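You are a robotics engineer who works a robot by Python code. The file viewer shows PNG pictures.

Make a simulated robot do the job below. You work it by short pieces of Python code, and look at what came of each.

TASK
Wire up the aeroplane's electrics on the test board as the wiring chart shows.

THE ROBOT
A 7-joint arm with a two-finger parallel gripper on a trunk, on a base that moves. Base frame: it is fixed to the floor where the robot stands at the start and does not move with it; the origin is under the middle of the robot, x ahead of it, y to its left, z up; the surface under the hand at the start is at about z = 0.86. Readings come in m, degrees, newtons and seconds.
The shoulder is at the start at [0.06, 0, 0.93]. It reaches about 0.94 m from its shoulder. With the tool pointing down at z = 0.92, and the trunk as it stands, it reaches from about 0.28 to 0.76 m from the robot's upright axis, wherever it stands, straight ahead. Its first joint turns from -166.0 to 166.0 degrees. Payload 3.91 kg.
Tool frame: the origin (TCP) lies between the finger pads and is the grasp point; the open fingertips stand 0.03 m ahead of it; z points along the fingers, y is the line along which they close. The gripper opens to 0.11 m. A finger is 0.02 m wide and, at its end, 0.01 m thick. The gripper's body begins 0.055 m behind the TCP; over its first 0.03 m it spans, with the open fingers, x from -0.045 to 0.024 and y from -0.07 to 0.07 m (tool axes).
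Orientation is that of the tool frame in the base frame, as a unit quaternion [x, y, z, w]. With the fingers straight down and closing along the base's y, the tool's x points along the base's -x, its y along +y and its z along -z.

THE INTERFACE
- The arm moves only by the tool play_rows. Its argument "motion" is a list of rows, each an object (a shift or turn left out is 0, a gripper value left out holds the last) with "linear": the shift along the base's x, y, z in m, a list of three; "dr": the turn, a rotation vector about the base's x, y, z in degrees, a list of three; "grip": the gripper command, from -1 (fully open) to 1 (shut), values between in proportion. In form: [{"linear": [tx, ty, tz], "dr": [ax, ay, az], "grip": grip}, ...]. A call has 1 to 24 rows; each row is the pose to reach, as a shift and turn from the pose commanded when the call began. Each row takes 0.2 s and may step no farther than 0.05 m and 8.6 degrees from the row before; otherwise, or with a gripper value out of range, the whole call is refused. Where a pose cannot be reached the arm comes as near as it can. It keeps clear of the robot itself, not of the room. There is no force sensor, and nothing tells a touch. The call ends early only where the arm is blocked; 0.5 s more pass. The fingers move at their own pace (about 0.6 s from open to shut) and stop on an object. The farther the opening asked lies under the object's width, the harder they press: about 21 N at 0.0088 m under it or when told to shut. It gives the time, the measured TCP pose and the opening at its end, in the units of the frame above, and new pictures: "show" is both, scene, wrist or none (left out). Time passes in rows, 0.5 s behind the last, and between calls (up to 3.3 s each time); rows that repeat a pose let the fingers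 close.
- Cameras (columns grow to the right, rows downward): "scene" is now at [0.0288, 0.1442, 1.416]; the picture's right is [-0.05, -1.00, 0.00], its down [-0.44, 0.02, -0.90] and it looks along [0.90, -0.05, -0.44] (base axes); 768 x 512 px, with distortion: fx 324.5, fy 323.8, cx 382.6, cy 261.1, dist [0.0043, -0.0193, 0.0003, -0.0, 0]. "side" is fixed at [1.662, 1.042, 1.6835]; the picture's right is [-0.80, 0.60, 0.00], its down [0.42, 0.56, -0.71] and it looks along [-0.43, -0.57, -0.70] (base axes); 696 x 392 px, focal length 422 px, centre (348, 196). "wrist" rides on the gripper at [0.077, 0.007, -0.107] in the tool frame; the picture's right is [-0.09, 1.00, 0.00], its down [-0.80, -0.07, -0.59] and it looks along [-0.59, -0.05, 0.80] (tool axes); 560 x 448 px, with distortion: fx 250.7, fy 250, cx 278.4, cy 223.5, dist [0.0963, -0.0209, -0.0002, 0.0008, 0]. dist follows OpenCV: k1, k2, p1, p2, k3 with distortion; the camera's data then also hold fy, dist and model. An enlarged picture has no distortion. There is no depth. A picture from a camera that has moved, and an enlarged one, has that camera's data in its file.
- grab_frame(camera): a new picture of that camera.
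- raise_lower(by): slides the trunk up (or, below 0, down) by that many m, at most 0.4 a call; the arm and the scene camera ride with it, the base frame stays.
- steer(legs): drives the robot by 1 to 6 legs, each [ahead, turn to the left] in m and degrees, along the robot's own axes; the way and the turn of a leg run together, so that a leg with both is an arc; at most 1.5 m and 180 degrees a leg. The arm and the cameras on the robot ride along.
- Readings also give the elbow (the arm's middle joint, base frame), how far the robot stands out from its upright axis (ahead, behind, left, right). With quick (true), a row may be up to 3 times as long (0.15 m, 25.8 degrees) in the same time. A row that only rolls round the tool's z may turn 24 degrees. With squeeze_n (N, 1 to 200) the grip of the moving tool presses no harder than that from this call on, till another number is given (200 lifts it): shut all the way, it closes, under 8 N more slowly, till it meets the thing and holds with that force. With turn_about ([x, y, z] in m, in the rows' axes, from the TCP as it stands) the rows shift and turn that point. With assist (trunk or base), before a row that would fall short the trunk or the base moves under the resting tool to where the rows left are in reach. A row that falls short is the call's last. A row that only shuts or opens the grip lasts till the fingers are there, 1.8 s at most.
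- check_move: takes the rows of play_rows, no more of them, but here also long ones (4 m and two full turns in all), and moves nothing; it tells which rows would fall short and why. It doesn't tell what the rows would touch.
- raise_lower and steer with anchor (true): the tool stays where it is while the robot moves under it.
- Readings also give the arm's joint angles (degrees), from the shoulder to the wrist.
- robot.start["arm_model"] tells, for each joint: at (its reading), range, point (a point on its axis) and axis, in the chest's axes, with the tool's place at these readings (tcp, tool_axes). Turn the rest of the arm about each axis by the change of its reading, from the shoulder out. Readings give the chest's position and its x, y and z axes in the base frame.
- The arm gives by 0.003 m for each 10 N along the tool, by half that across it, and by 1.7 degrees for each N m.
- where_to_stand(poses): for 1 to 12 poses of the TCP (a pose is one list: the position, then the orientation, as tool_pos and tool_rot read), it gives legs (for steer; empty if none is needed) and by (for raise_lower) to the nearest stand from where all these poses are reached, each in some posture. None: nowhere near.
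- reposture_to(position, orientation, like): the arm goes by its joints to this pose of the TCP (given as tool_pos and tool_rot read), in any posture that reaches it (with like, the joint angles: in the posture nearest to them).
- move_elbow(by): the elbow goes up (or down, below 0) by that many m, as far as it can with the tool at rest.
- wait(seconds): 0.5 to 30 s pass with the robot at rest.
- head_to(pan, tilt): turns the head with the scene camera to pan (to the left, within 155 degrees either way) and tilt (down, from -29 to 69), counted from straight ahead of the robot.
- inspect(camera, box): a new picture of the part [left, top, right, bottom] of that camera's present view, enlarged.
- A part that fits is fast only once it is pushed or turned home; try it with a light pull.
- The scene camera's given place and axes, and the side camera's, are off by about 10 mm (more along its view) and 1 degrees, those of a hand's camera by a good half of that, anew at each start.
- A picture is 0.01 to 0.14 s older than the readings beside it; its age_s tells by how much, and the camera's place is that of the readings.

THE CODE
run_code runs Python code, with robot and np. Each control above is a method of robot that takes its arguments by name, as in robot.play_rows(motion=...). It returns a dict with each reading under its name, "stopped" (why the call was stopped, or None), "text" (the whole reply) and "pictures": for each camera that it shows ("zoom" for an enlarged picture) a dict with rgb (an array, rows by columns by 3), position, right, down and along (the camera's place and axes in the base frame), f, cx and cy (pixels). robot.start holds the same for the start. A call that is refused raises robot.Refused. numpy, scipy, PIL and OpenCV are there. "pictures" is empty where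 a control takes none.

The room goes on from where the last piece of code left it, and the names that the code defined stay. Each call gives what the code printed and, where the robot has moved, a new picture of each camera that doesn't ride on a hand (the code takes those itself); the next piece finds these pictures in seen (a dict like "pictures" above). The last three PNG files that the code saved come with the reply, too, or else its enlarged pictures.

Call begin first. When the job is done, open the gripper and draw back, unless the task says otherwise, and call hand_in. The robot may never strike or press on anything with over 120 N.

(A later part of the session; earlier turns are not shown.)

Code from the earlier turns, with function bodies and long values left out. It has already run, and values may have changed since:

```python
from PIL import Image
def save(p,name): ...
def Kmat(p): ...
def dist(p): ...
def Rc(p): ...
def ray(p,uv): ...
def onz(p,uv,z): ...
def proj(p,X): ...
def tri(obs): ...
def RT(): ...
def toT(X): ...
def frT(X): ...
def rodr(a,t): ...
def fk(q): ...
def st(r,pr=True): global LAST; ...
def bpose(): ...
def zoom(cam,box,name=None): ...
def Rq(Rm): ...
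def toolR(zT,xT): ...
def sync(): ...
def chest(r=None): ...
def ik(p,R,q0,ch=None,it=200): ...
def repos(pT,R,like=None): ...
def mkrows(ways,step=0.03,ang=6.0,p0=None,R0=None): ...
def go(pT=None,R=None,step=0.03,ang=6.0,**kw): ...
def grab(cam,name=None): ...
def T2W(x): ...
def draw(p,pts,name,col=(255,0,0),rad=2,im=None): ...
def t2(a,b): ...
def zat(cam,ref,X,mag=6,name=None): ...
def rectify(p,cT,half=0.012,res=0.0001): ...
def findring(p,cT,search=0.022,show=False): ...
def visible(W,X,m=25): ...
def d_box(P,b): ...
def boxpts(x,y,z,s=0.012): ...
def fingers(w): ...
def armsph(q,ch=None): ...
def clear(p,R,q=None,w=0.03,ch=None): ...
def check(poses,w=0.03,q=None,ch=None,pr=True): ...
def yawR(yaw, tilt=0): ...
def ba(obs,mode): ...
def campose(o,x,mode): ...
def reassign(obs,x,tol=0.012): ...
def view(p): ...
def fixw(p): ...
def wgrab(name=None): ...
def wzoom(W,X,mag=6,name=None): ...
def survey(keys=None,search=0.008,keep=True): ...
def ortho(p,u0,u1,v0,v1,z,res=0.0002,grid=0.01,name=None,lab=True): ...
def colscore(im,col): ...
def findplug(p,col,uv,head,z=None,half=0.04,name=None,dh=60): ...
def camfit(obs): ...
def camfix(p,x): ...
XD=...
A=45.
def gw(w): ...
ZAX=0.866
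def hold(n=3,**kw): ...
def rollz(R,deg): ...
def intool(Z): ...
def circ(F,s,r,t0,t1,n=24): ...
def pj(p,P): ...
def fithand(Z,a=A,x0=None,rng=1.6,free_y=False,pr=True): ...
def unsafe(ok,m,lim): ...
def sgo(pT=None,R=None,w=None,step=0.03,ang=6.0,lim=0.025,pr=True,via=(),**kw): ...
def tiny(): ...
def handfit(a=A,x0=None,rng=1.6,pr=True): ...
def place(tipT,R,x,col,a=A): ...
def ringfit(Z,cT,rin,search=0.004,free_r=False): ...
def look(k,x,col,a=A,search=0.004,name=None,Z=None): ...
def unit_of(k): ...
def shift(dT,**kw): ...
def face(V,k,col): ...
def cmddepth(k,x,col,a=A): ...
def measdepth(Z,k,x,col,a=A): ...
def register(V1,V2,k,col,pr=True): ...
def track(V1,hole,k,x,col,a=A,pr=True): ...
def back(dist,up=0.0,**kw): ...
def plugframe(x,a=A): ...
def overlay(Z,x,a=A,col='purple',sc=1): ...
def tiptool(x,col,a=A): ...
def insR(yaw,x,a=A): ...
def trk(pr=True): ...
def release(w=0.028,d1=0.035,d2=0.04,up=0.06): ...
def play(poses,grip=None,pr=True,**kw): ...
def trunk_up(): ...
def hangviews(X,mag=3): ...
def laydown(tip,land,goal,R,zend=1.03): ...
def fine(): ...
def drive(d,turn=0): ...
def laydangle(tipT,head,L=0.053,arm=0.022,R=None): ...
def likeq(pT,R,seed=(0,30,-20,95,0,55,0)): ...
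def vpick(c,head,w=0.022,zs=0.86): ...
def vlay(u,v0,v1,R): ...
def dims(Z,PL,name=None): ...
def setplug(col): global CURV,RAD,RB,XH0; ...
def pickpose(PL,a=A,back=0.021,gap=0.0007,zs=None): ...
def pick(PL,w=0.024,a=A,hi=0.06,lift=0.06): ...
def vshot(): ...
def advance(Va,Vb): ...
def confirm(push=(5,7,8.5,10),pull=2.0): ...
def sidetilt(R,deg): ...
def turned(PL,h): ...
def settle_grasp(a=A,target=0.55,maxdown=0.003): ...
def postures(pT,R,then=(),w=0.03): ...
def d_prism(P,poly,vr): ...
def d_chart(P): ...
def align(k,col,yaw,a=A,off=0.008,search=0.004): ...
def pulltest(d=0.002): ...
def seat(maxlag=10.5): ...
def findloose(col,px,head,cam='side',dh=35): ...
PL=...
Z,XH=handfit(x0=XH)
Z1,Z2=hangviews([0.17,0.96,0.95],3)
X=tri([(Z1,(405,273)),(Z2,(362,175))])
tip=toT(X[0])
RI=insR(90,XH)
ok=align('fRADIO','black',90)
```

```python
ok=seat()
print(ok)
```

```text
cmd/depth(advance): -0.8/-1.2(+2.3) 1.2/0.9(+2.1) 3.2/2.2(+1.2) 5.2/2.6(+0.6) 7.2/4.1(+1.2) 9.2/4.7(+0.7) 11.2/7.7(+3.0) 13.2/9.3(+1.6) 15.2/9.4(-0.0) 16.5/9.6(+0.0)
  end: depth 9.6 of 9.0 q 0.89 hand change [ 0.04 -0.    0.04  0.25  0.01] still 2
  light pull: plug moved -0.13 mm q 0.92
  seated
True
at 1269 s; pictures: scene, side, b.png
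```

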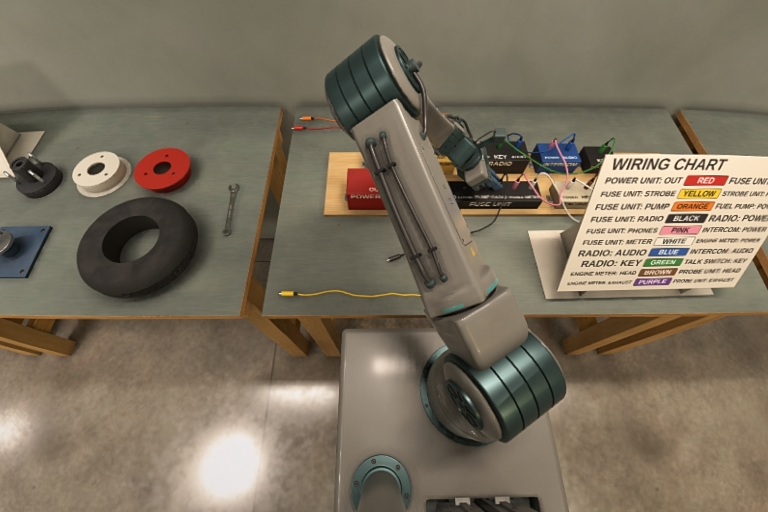

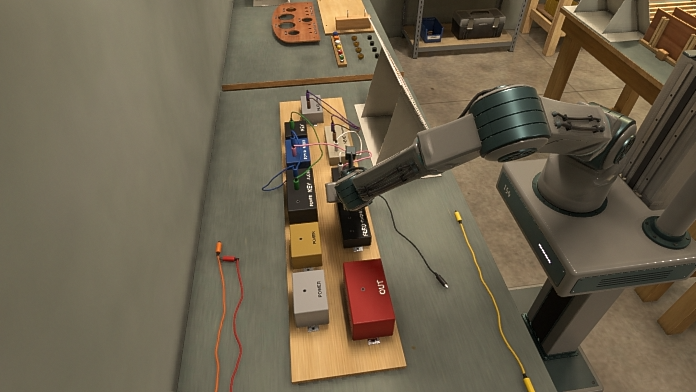

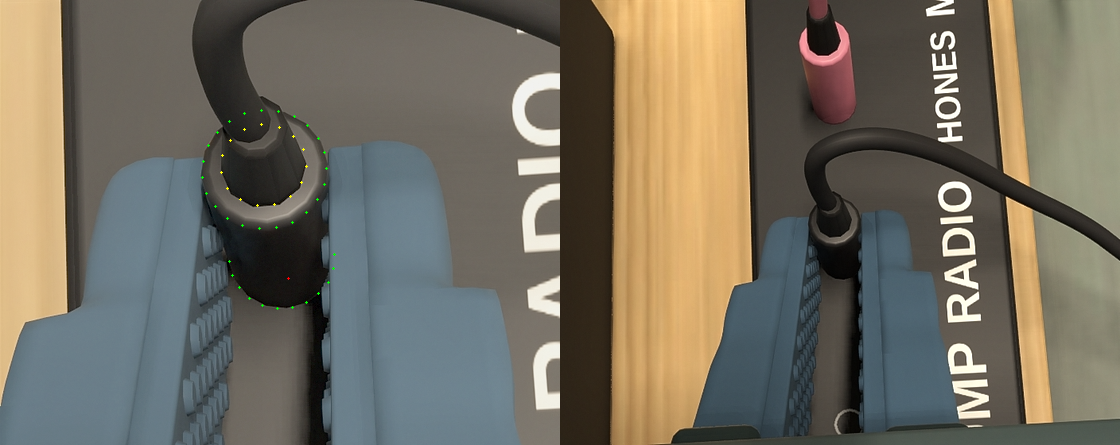

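```python
release(w=0.024,d1=0.045,d2=0.04,up=0.05)
import inspect as _i
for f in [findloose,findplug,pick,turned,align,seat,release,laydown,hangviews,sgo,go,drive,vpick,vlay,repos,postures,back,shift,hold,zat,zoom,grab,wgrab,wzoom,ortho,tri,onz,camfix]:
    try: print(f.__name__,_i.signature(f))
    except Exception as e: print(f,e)
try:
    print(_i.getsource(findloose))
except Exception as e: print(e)
st()
```

```text
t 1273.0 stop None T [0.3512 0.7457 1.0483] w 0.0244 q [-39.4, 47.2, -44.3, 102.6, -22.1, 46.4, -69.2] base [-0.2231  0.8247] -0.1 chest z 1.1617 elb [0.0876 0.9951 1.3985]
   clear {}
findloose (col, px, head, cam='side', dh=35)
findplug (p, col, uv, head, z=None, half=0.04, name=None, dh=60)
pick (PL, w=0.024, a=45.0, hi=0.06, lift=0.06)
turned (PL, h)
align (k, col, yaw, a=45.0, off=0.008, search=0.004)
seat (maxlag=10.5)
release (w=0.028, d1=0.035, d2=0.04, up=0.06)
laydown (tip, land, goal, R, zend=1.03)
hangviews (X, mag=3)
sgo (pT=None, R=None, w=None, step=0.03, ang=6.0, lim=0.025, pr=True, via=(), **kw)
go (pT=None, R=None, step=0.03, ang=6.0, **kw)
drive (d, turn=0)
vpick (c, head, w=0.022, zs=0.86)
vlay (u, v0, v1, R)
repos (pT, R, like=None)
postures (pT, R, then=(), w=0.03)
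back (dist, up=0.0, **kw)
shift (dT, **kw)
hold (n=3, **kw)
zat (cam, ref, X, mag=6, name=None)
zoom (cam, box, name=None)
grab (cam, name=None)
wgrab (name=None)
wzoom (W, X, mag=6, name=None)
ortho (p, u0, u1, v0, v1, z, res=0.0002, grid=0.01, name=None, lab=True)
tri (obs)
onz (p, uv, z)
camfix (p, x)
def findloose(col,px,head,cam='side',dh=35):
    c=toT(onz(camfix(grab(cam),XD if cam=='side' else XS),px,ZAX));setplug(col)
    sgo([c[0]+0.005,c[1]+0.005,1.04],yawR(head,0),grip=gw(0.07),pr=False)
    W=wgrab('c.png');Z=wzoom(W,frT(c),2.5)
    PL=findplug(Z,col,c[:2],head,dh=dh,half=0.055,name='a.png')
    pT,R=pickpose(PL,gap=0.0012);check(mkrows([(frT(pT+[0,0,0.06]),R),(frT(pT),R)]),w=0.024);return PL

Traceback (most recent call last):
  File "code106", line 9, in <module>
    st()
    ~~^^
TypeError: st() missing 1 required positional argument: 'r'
at 1273 s; pictures: scene, side
```

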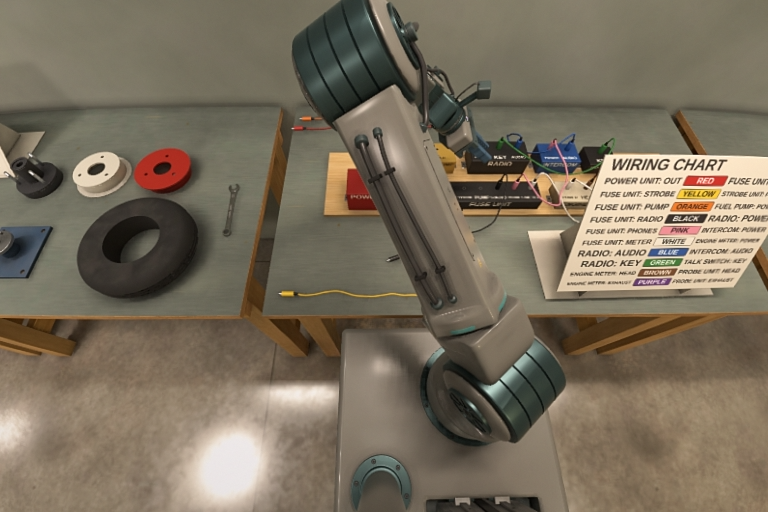

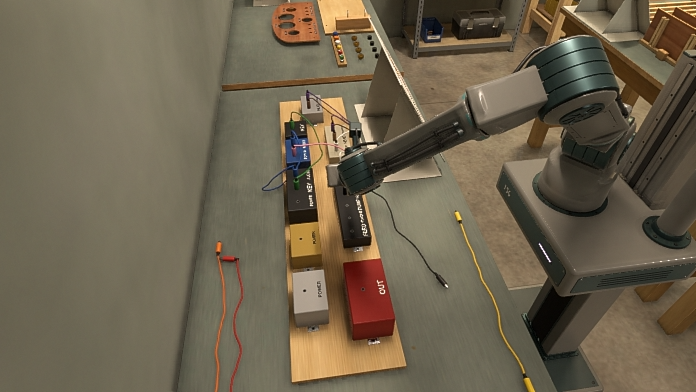

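```python
sgo([0.24,0.86,1.08],yawR(100,20),pr=False)
PL=findloose('black',(441,279),125)
print(PL)
```

```text
plug black 0.1655 0.9368 head 110.9 fit 0.64
  check ik True jm 1 q [  10.   50.    4.  125.   55.   46. -171.] {'h_chart': 0.189, 'h_wall': 0.494, 'h_tab': 0.033, 'f_tab': 0.001, 'h_box': 0.051, 'f_box': 0.081, 'a_chart': 0.136, 'a_wall': 0.486, 'a_box': 0.084}
{'c': array([0.1655, 0.9368, 0.866 ]), 'h': np.float64(110.94048129714287), 'fit': np.float64(0.6374982068943368), 'im': array([[[ 90,  88,  75],
        [ 89,  87,  74],
        [ 89,  87,  74],
        ...,
        [  0,   0,   0],
        [  0,   0,   0],
        [  0,   0,   0]],

       [[ 72, 121, 111],
        [ 72, 121, 111],
        [ 71, 121, 110],
        ...,
        [  0,  51,  51],
        [  0,  51,  51],
        [  0,  51,  51]],

       [[ 90,  88,  75],
        [ 90,  88,  75],
        [ 89,  88,  74],
        ...,
        [  0,   0,   0],
        [  0,   0,   0],
        [  0,   0,   0]],

       ...,

       [[106, 106,  89],
        [106, 106,  89],
        [107, 107,  89],
        ...,
        [121, 119,  98],
        [121, 119,  98],
        [121, 120,  99]],

       [[106, 107,  89],
        [107, 107,  89],
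        [107, 107,  88],
        ...,
        [121, 119,  98],
        [121, 120,  99],
        [122, 120, 100]],

       [[106, 106,  88],
        [107, 107,  88],
        [107, 107,  88],
        ...,
        [121, 119,  99],
        [121, 120,  99],
        [122, 121, 100]]], shape=(550, 551, 3), dtype=uint8), 'col': 'black'}
at 1276 s; pictures: scene, side, c.png, a.png
```

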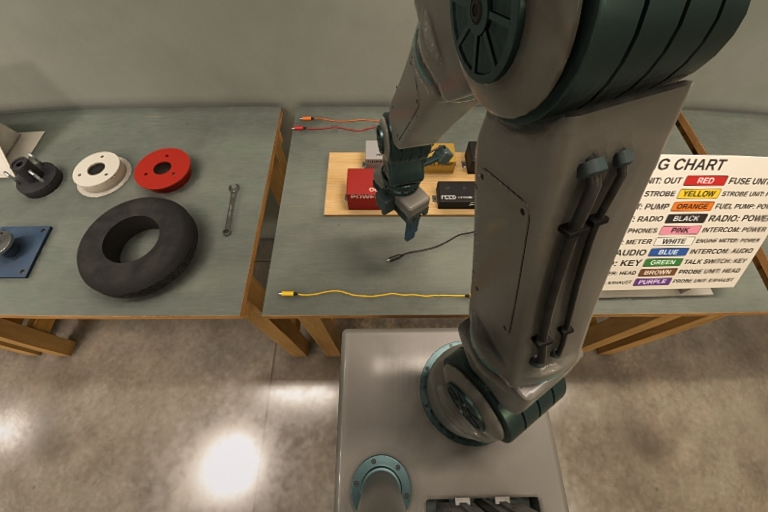

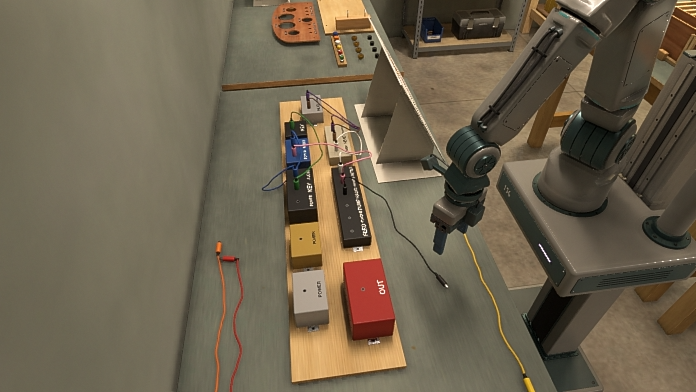

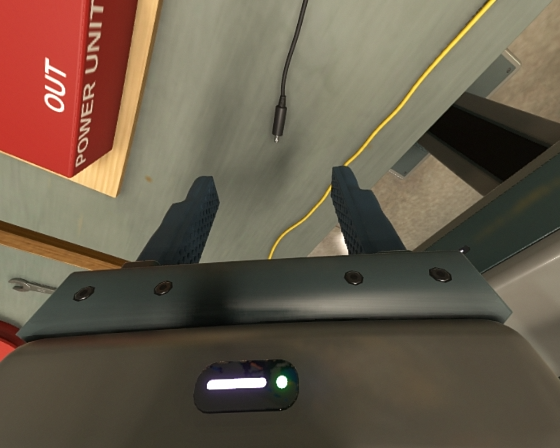

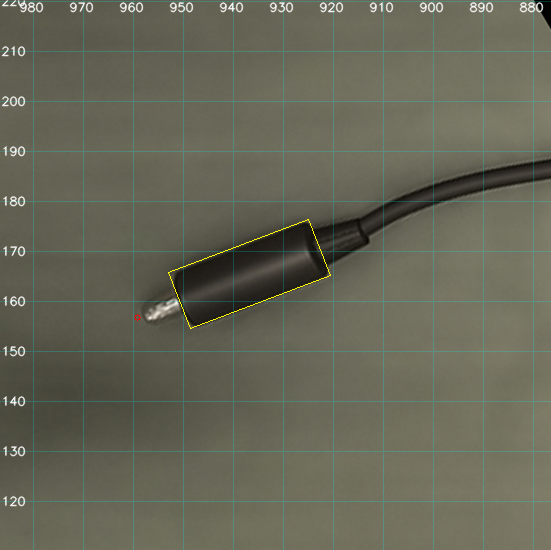

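```python
P2=turned(PL,101)
pT,R=pickpose(P2,gap=0.0012);check(mkrows([(frT(pT+[0,0,0.06]),R),(frT(pT),R)]),w=0.027)
TURN=True
try: XH=pick(P2,w=0.027)
finally: TURN=False
print(XH)
```

```text
check ik True jm 1 q [  20.   50.   13.  129.   60.   37. -171.] {'h_chart': 0.173, 'h_wall': 0.507, 'h_tab': 0.033, 'f_tab': 0.001, 'h_box': 0.057, 'f_box': 0.084, 'a_chart': 0.106, 'a_wall': 0.511, 'a_box': 0.099}
t 1282.0 stop None T [0.17   0.9178 0.8897] w 0.0272 q [16.9, 49.1, 9.6, 129.3, 62.7, 39.1, -172.8] base [-0.2231  0.8246] -0.1 chest z 1.1617 elb [0.1392 0.7408 1.3816]
   clear {'h_tab': 0.034, 'f_tab': 0.002, 'h_box': 0.058}
  hand fit [-0.22 -0.47  2.43 -0.99  0.77] edges [0.58 0.7  0.76]
  width 0.0108
  hand fit [-0.06 -0.51  3.04 -1.17  0.87] edges [0.65 0.67 0.74]
[-0.0552 -0.5072  3.0443 -1.1744  0.8733]
at 1286 s; pictures: scene, side, a.png
```

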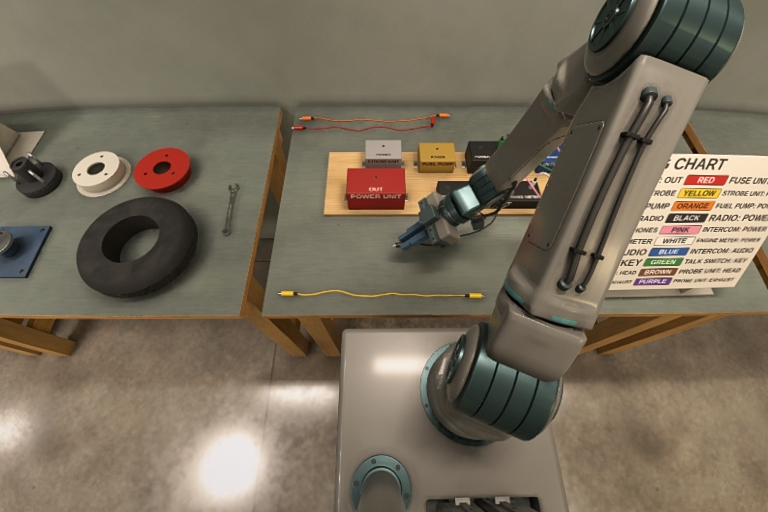

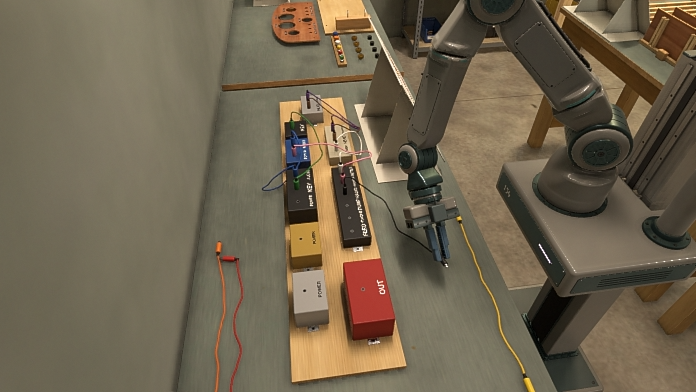

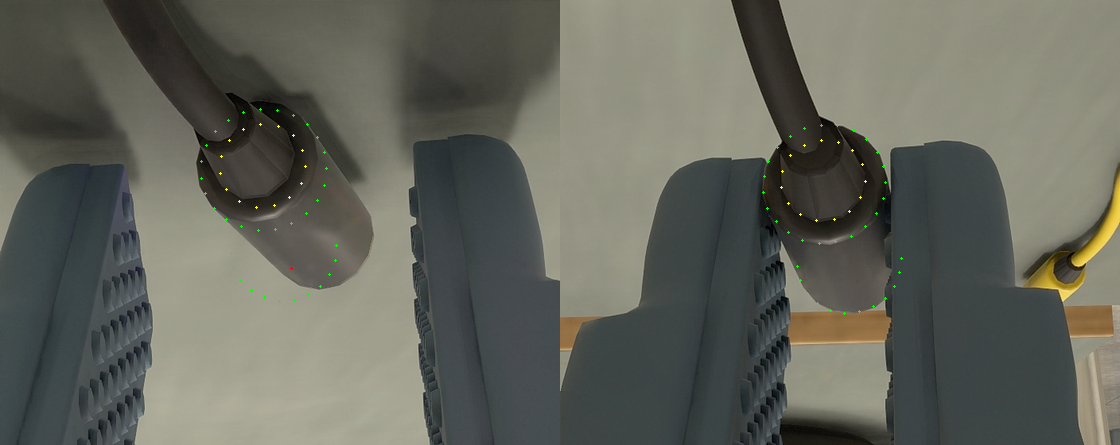

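```python
sgo([0.20,0.87,1.03],yawR(100,0),step=0.02,pr=False)
sgo([0.24,0.82,1.07],yawR(90,A),step=0.02)
drive(0.10)
sgo([0.36,0.76,1.12],yawR(90,A),step=0.02,pr=False)
sgo([0.4767,0.712,1.04],yawR(90,A),step=0.015)
robot.wait(seconds=2)
W=wgrab('c.png')
```

```text
t 1290.3 stop None T [0.2409 0.8193 1.0709] w 0.0107 q [-48.5, 29.7, -35.3, 121.2, -34.2, 52.2, -49.5] base [-0.2231  0.8246] -0.1 chest z 1.1605 elb [0.     0.9743 1.474 ]
   clear {}
t 1293.2 stop None T [0.2382 0.8195 1.0694] w 0.0107 q [-58.9, 19.9, -37.8, 138.3, -38.9, 50.9, -37.4] base [-0.1202  0.8257] -0.4 chest z 1.1617 elb [0.0421 0.9514 1.507 ]
t 1297.8 stop None T [0.4766 0.7111 1.0411] w 0.0107 q [-26.7, 45.6, -33.1, 97.8, -30.6, 47.5, -66.1] base [-0.1203  0.8257] -0.4 chest z 1.16 elb [0.2125 0.9407 1.4017]
   clear {}
at 1300 s; pictures: scene, side, c.png
```

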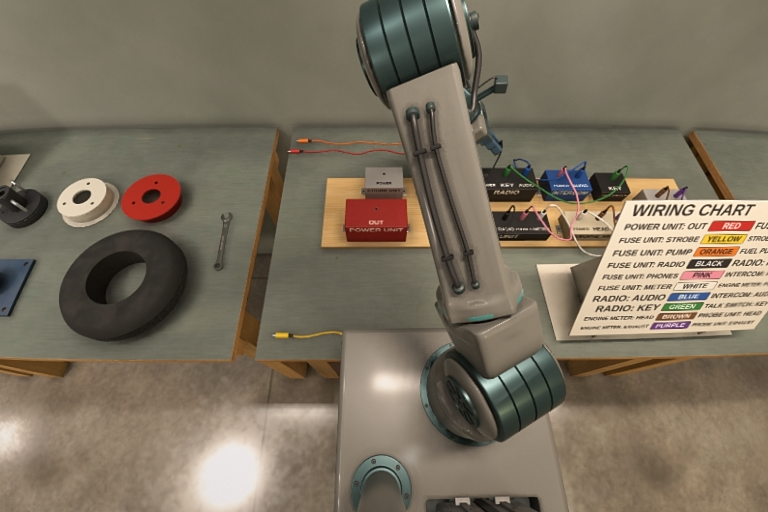

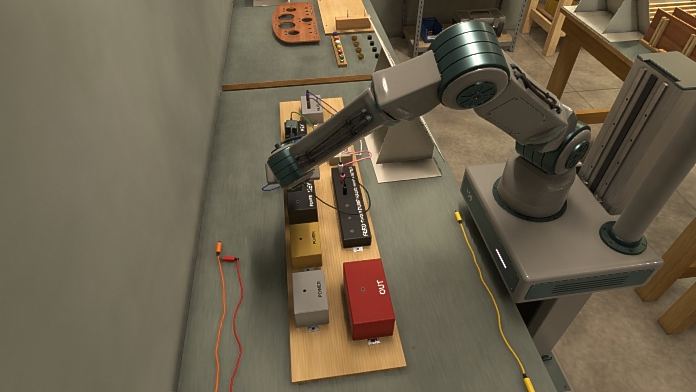

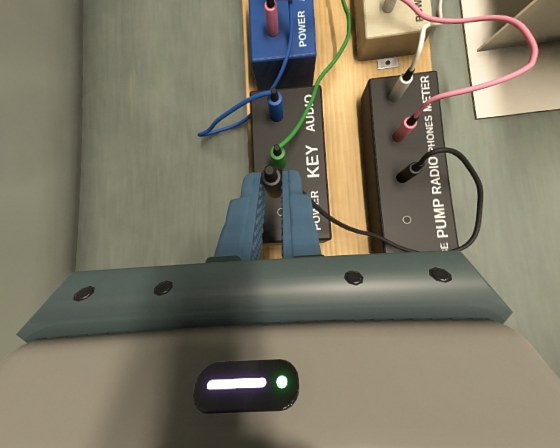

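```python
sgo([0.48,0.68,1.22],yawR(90,A),step=0.012,pr=False)
sgo([0.58,0.66,1.16],yawR(90,A),step=0.01)
robot.wait(seconds=3)
W=wgrab('a.png')
Z1,Z2=hangviews([0.44,0.68,1.0],3)
```

```text
t 1306.2 stop None T [0.5806 0.6613 1.1593] w 0.0107 q [-13.3, 49.1, -29.5, 65.1, -25.1, 66.5, -86.6] base [-0.1203  0.8257] -0.4 chest z 1.1603 elb [0.2476 0.8782 1.3832]
   clear {}
at 1309 s; pictures: scene, side, a.png, b.png, c.png
```

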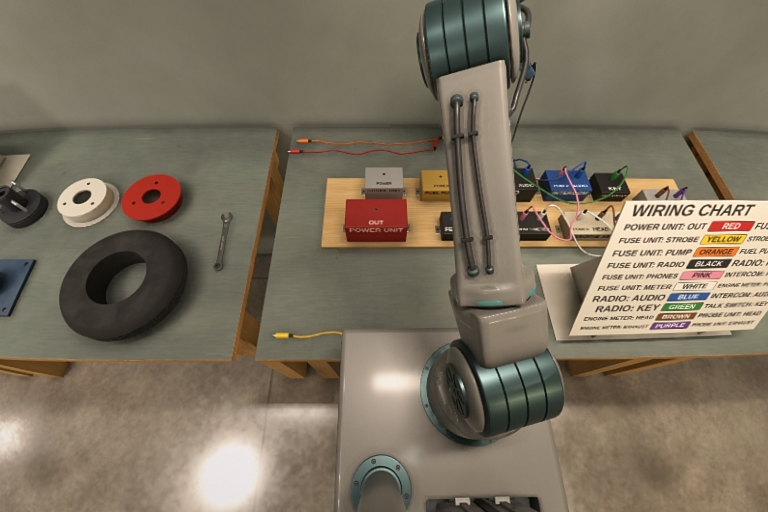

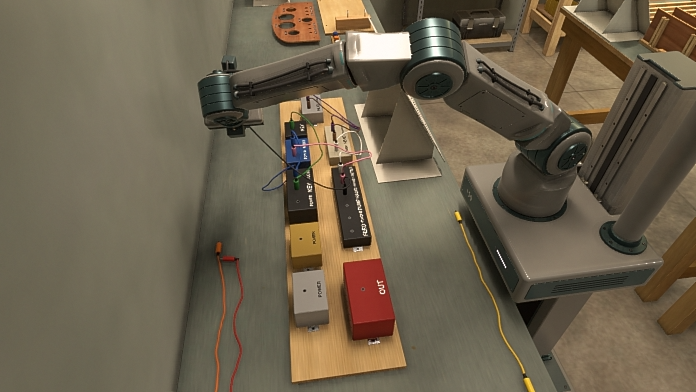

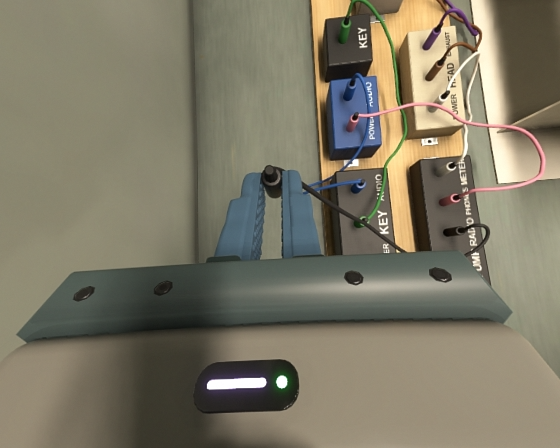

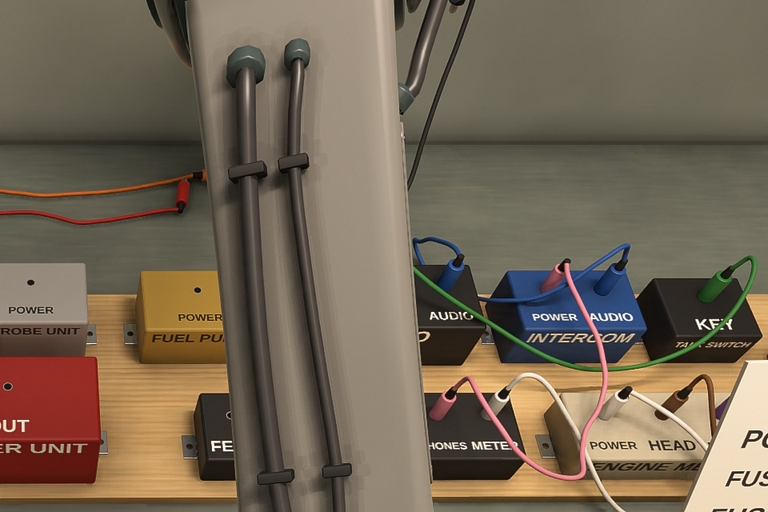

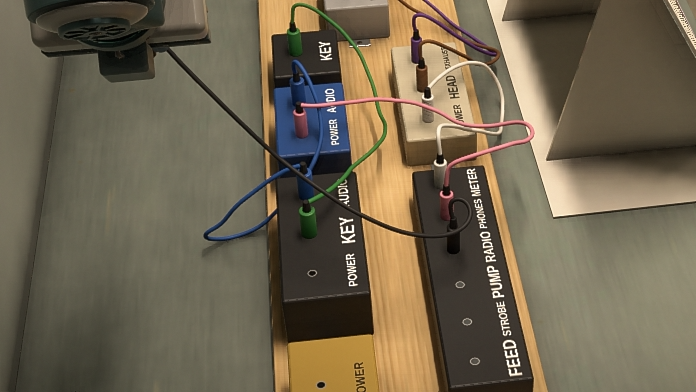

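```python
sgo([0.50,0.64,1.255],yawR(90,A),step=0.008)
robot.wait(seconds=2)
Z1,Z2=hangviews([0.42,0.68,1.02],3)
sgo([0.46,0.62,1.285],yawR(90,A),step=0.006)
robot.wait(seconds=2)
Z3=zat('side',camfix(grab('side'),XD),frT([0.42,0.68,1.02]),3,'a.png')
```

```text
t 1313.2 stop None T [0.5002 0.6393 1.2548] w 0.0107 q [-17.7, 32.4, -33.9, 79.6, -29.4, 66.2, -90.0] base [-0.1203  0.8257] -0.4 chest z 1.1601 elb [0.164  0.8747 1.4658]
   clear {}
t 1317.3 stop None T [0.4593 0.6192 1.2869] w 0.0107 q [-18.6, 25.2, -35.4, 85.5, -32.5, 65.8, -91.3] base [-0.1203  0.8257] -0.4 chest z 1.1601 elb [0.1265 0.8681 1.495 ]
   clear {}
at 1319 s; pictures: scene, side, b.png, c.png, a.png
```

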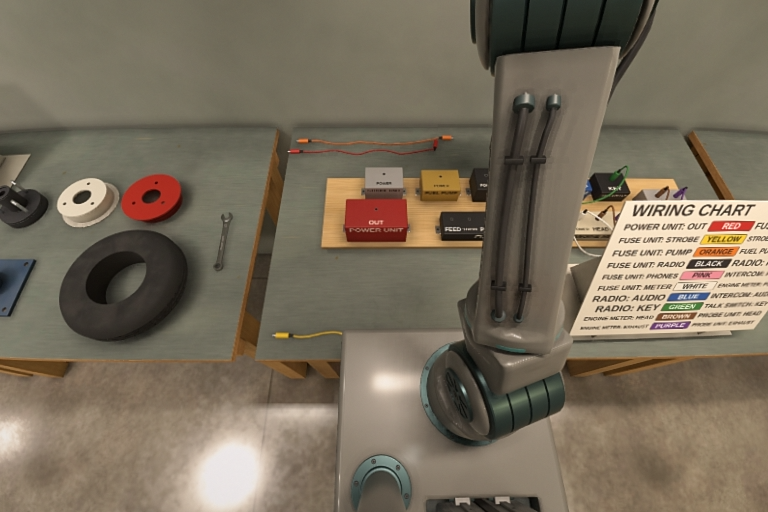

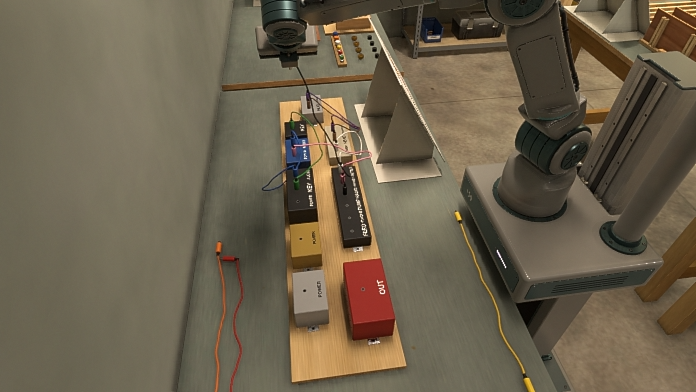

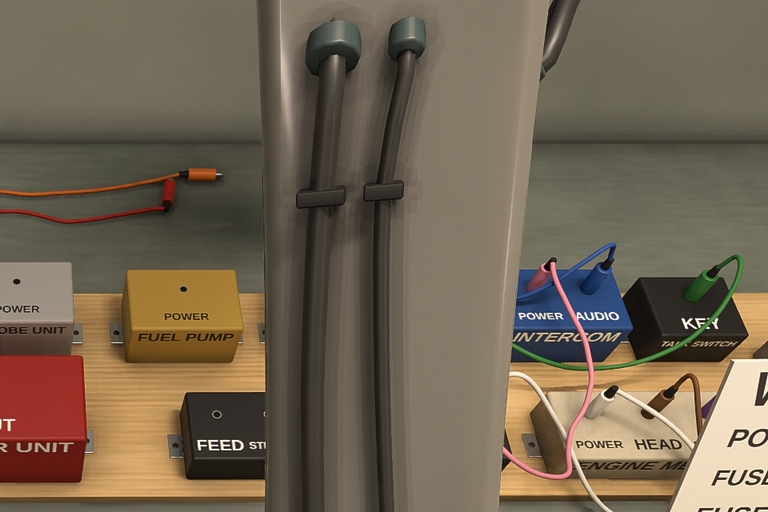

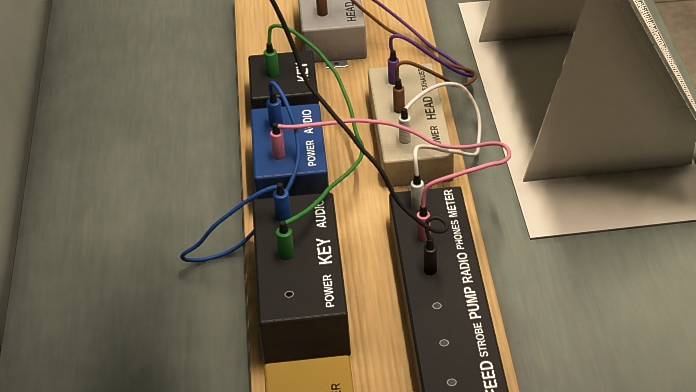

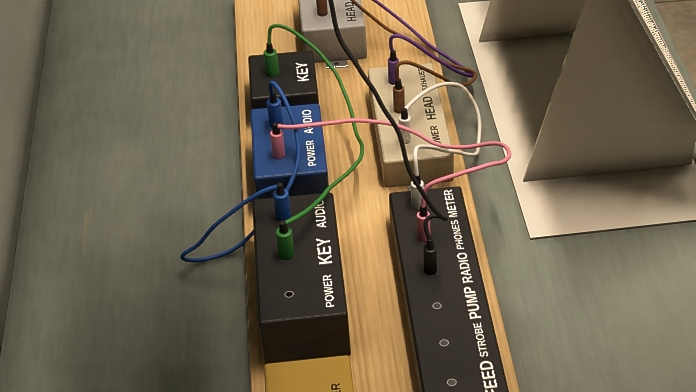

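```python
sgo([0.53,0.56,1.225],yawR(90,A),step=0.007,pr=False)
sgo([0.58,0.58,1.14],yawR(90,A),step=0.007)
robot.wait(seconds=1)
Z3=zat('side',camfix(grab('side'),XD),frT([0.42,0.68,0.98]),3,'a.png')
sgo([0.57,0.66,1.07],yawR(90,A),step=0.007)
robot.wait(seconds=1)
Z3=zat('side',camfix(grab('side'),XD),frT([0.42,0.68,0.98]),3,'b.png')
W=wgrab('c.png')
```

```text
t 1326.6 stop None T [0.5811 0.5793 1.1401] w 0.0107 q [-6.4, 51.6, -30.6, 64.1, -23.6, 60.3, -91.3] base [-0.1203  0.8257] -0.4 chest z 1.1595 elb [0.2612 0.8401 1.3719]
   clear {}
t 1331.7 stop None T [0.5691 0.66   1.0705] w 0.0107 q [-15.3, 53.8, -30.8, 73.2, -24.9, 56.7, -79.8] base [-0.1203  0.8257] -0.4 chest z 1.1595 elb [0.2605 0.8967 1.3598]
   clear {}
at 1333 s; pictures: scene, side, a.png, b.png, c.png
```

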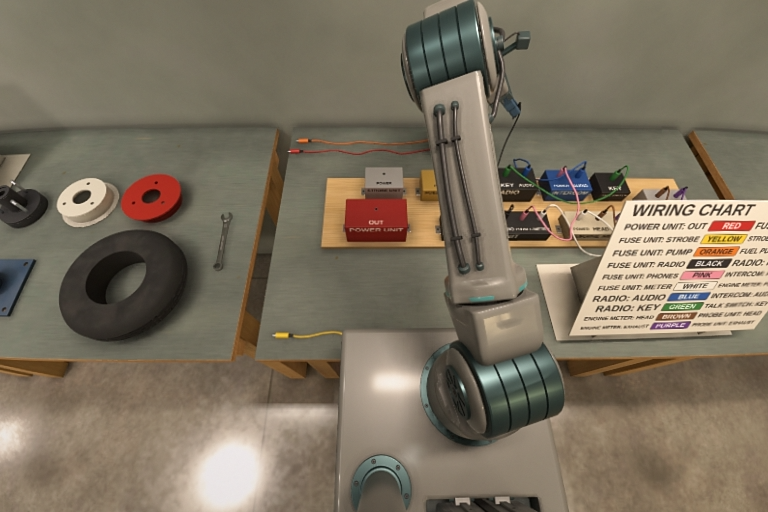

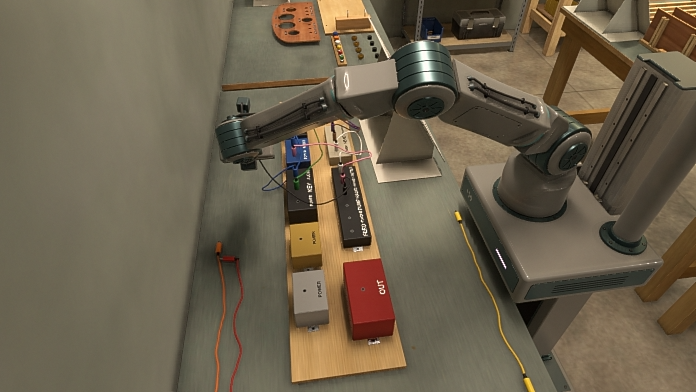

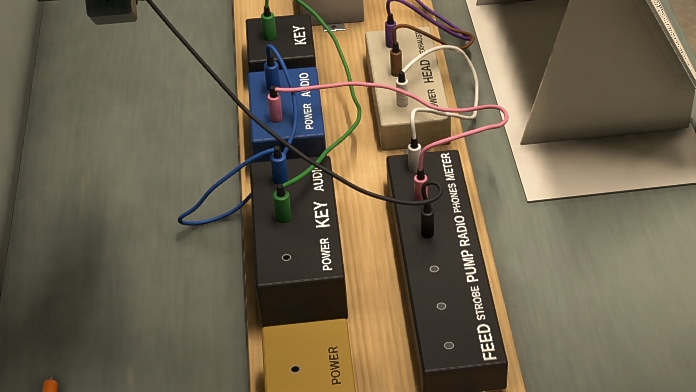

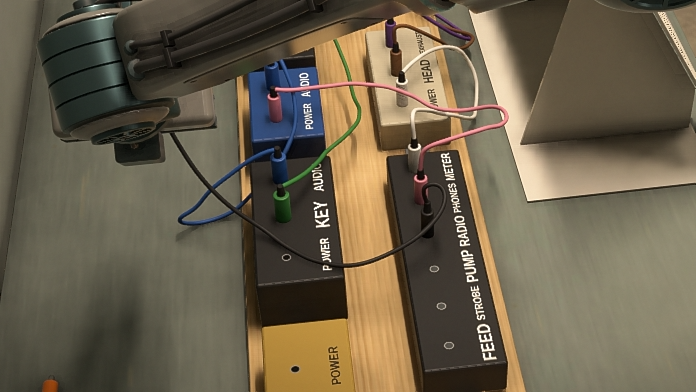

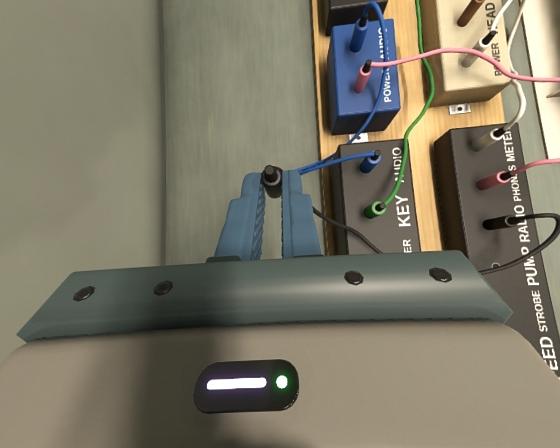

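```python
R=yawR(90,A)
sgo([0.22,0.68,1.235],R,step=0.012,via=[([0.50,0.74,1.19],R),([0.38,0.80,1.22],R),([0.26,0.77,1.22],R)])
robot.wait(seconds=1)
Z3=zat('side',camfix(grab('side'),XD),frT([0.36,0.66,1.0]),3,'a.png')
sgo([0.37,0.50,1.235],R,step=0.008,via=[([0.28,0.59,1.265],R)])
robot.wait(seconds=1)
Z3=zat('side',camfix(grab('side'),XD),frT([0.36,0.66,1.0]),3,'b.png')
W=wgrab('c.png')
```

```text
t 1342.9 stop None T [0.2193 0.6803 1.2369] w 0.0107 q [-47.7, -15.2, -41.0, 134.3, -56.6, 76.6, -57.7] base [-0.1203  0.8257] -0.4 chest z 1.1621 elb [-0.0924  0.7572  1.5352]
   clear {'h_chart': 0.071}
t 1351.0 stop None T [0.3699 0.5007 1.2357] w 0.0107 q [-19.0, 23.3, -53.2, 103.0, -30.3, 43.2, -99.3] base [-0.1203  0.8257] -0.4 chest z 1.161 elb [0.1128 0.8522 1.502 ]
   clear {}
at 1352 s; pictures: scene, side, a.png, b.png, c.png
```

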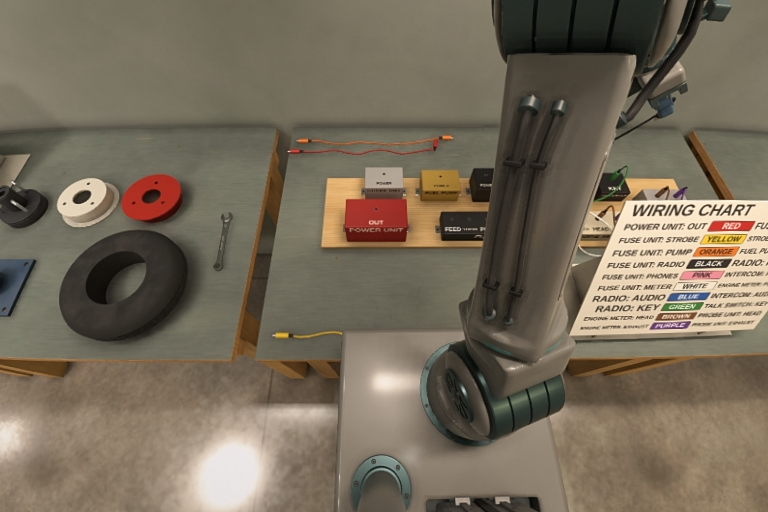

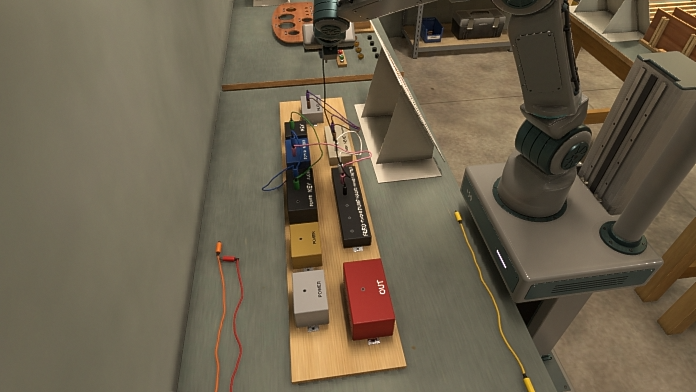

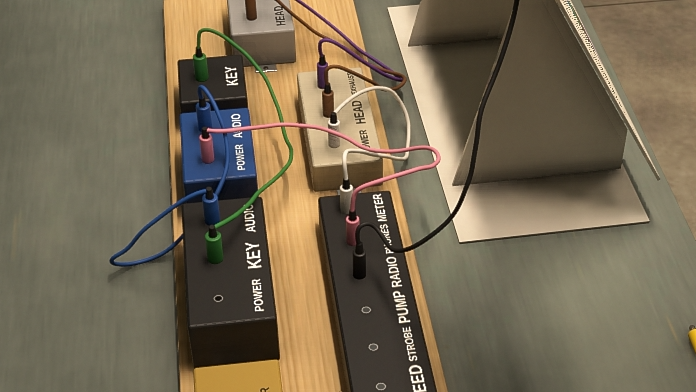

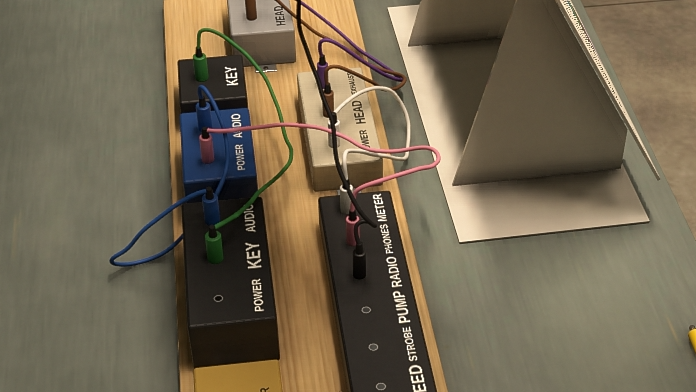

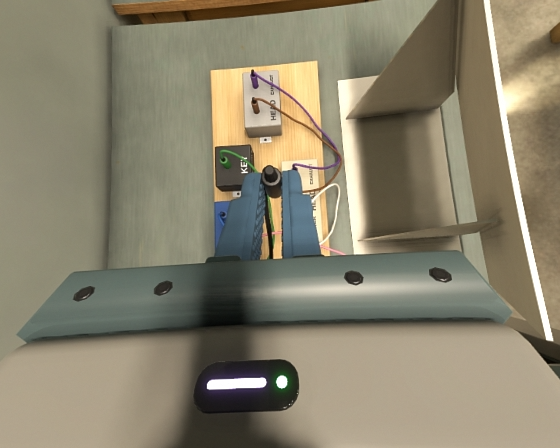

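```python
sgo([0.42,0.50,1.13],R,step=0.007,pr=False)
sgo([0.52,0.58,1.10],R,step=0.007)
robot.wait(seconds=1)
Z3=zat('side',camfix(grab('side'),XD),frT([0.40,0.66,0.97]),3,'a.png')
sgo([0.4767,0.712,1.05],R,step=0.007,via=[([0.52,0.67,1.07],R)])
robot.wait(seconds=1)
Z3=zat('side',camfix(grab('side'),XD),frT([0.40,0.66,0.97]),3,'b.png')
W=wgrab('c.png')
```

```text
t 1360.0 stop None T [0.5203 0.5797 1.0991] w 0.0107 q [-15.9, 49.1, -42.0, 83.9, -18.8, 46.4, -89.8] base [-0.1203  0.8257] -0.4 chest z 1.1613 elb [0.2427 0.8839 1.3898]
   clear {}
t 1366.2 stop None T [0.4765 0.7102 1.0501] w 0.0107 q [-33.6, 48.8, -44.0, 97.7, -19.3, 45.2, -75.2] base [-0.1203  0.8257] -0.4 chest z 1.1622 elb [0.2086 0.9732 1.3905]
   clear {}
at 1367 s; pictures: scene, side, a.png, b.png, c.png
```

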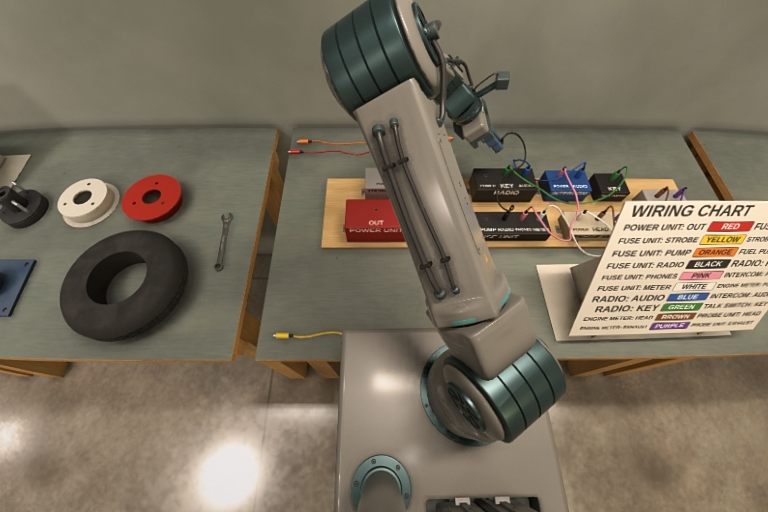

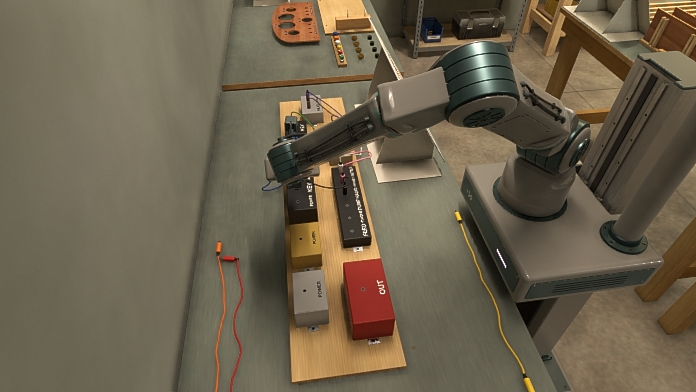

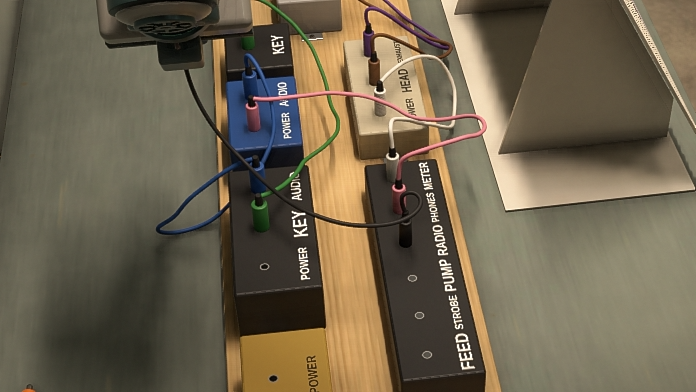

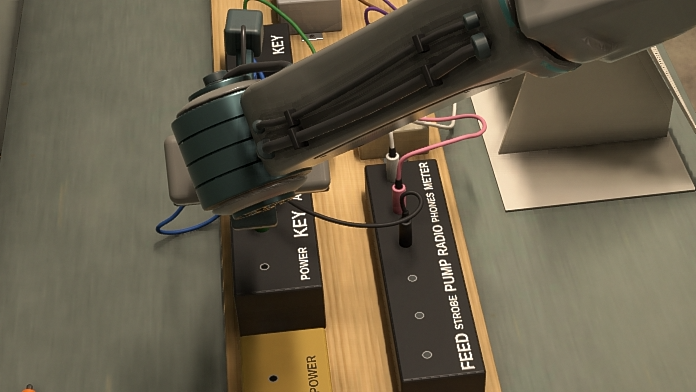

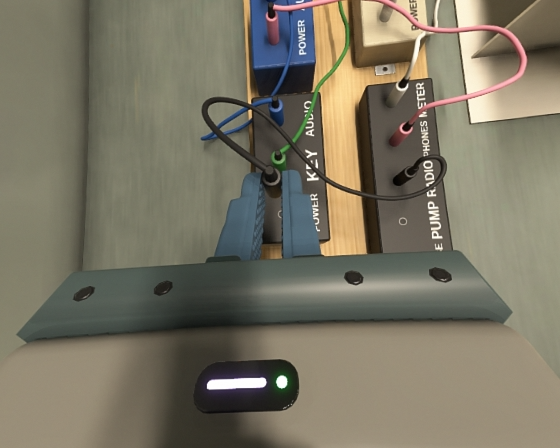

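```python
ok=align('rPOWER','black',90)
print(ok)
W=wgrab('c.png')
```

```text
hand fit [-0.52 -0.42  0.98 -1.11  0.15] edges [0.53 0.67 0.84]
t 1370.1 stop None T [0.4747 0.7047 0.9797] w 0.0107 q [-32.2, 56.7, -42.4, 97.9, -17.8, 39.1, -71.4] base [-0.1203  0.8257] -0.4 chest z 1.1597 elb [0.2353 0.9834 1.3464]
   clear {'h_box': 0.072, 'f_box': 0.023}
  hand fit [-0.39 -0.55  1.84 -1.57 -0.11] edges [0.49 0.71 0.8 ]
  hole-SK [-0.36 -0.01  0.  ] hole-tip [ 1.64  8.07 -8.48] score 0.85 r 3.2
  cmd depth -2.67 meas -3.1 tracked hole-tip [-0.04 -0.28 -3.03] q 0.76
True
at 1372 s; pictures: scene, side, a.png, c.png
```

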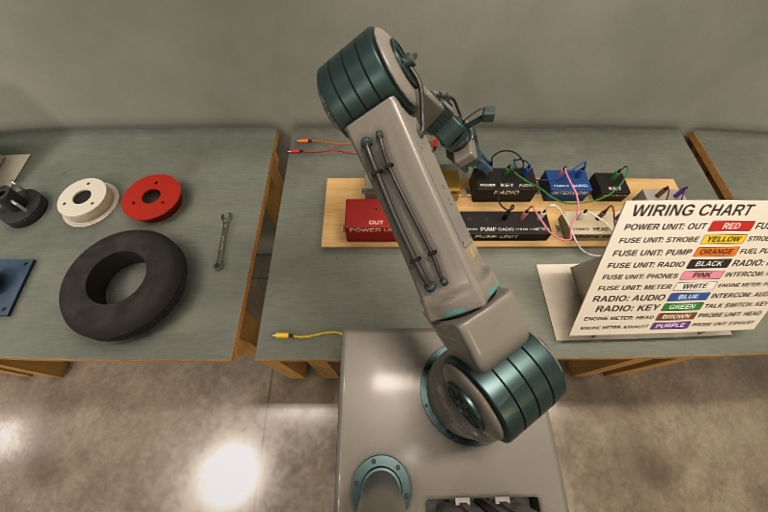

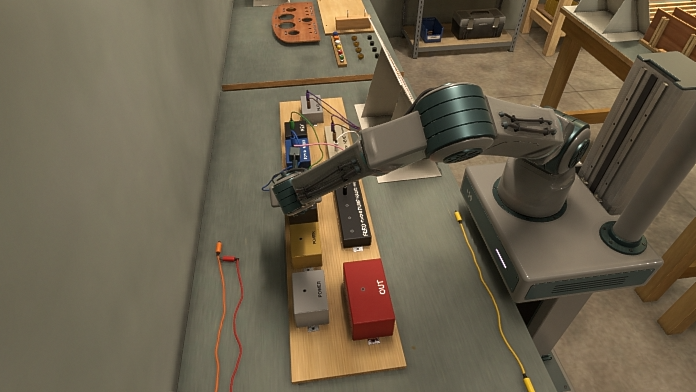

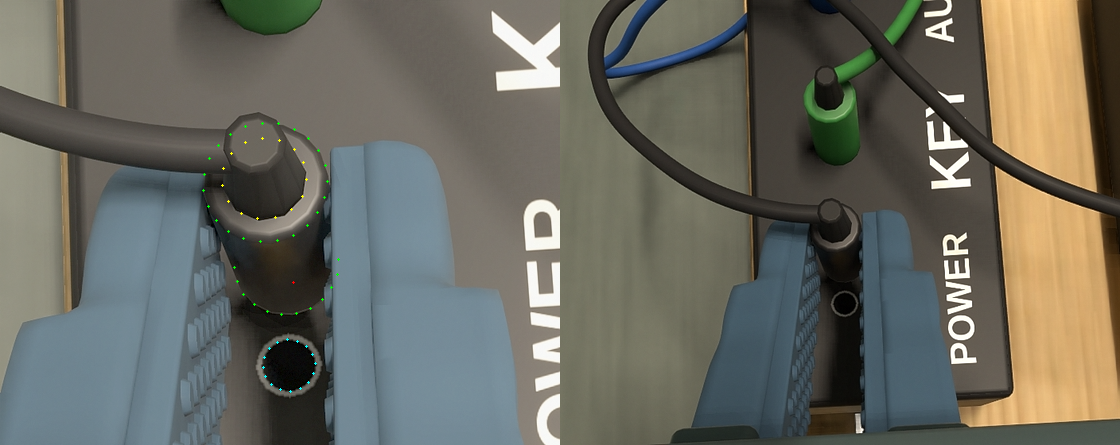

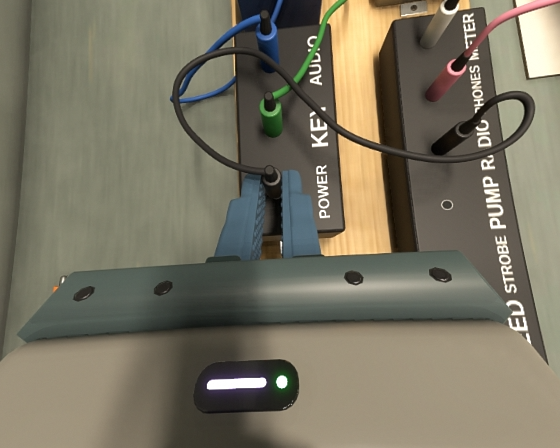

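```python
ok=seat()
print(ok)
```

```text
cmd/depth(advance): -0.7/-1.4(+1.8) 1.3/0.1(+1.4) 3.3/1.2(+1.2) 5.3/2.6(+1.1) 7.3/3.3(+1.0) 9.3/4.2(+0.8) 10.6/4.5(+0.2) 11.9/7.3(+2.5) 13.9/8.8(+1.7) 15.2/8.7(+0.0) 16.5/8.5(-0.1)
  end: depth 8.5 of 9.0 q 0.92 hand change [ 0.03 -0.05  0.32 -0.04 -0.17] still 2
  light pull: plug moved -0.09 mm q 0.91
  seated
True
at 1381 s; pictures: scene, side, b.png
```

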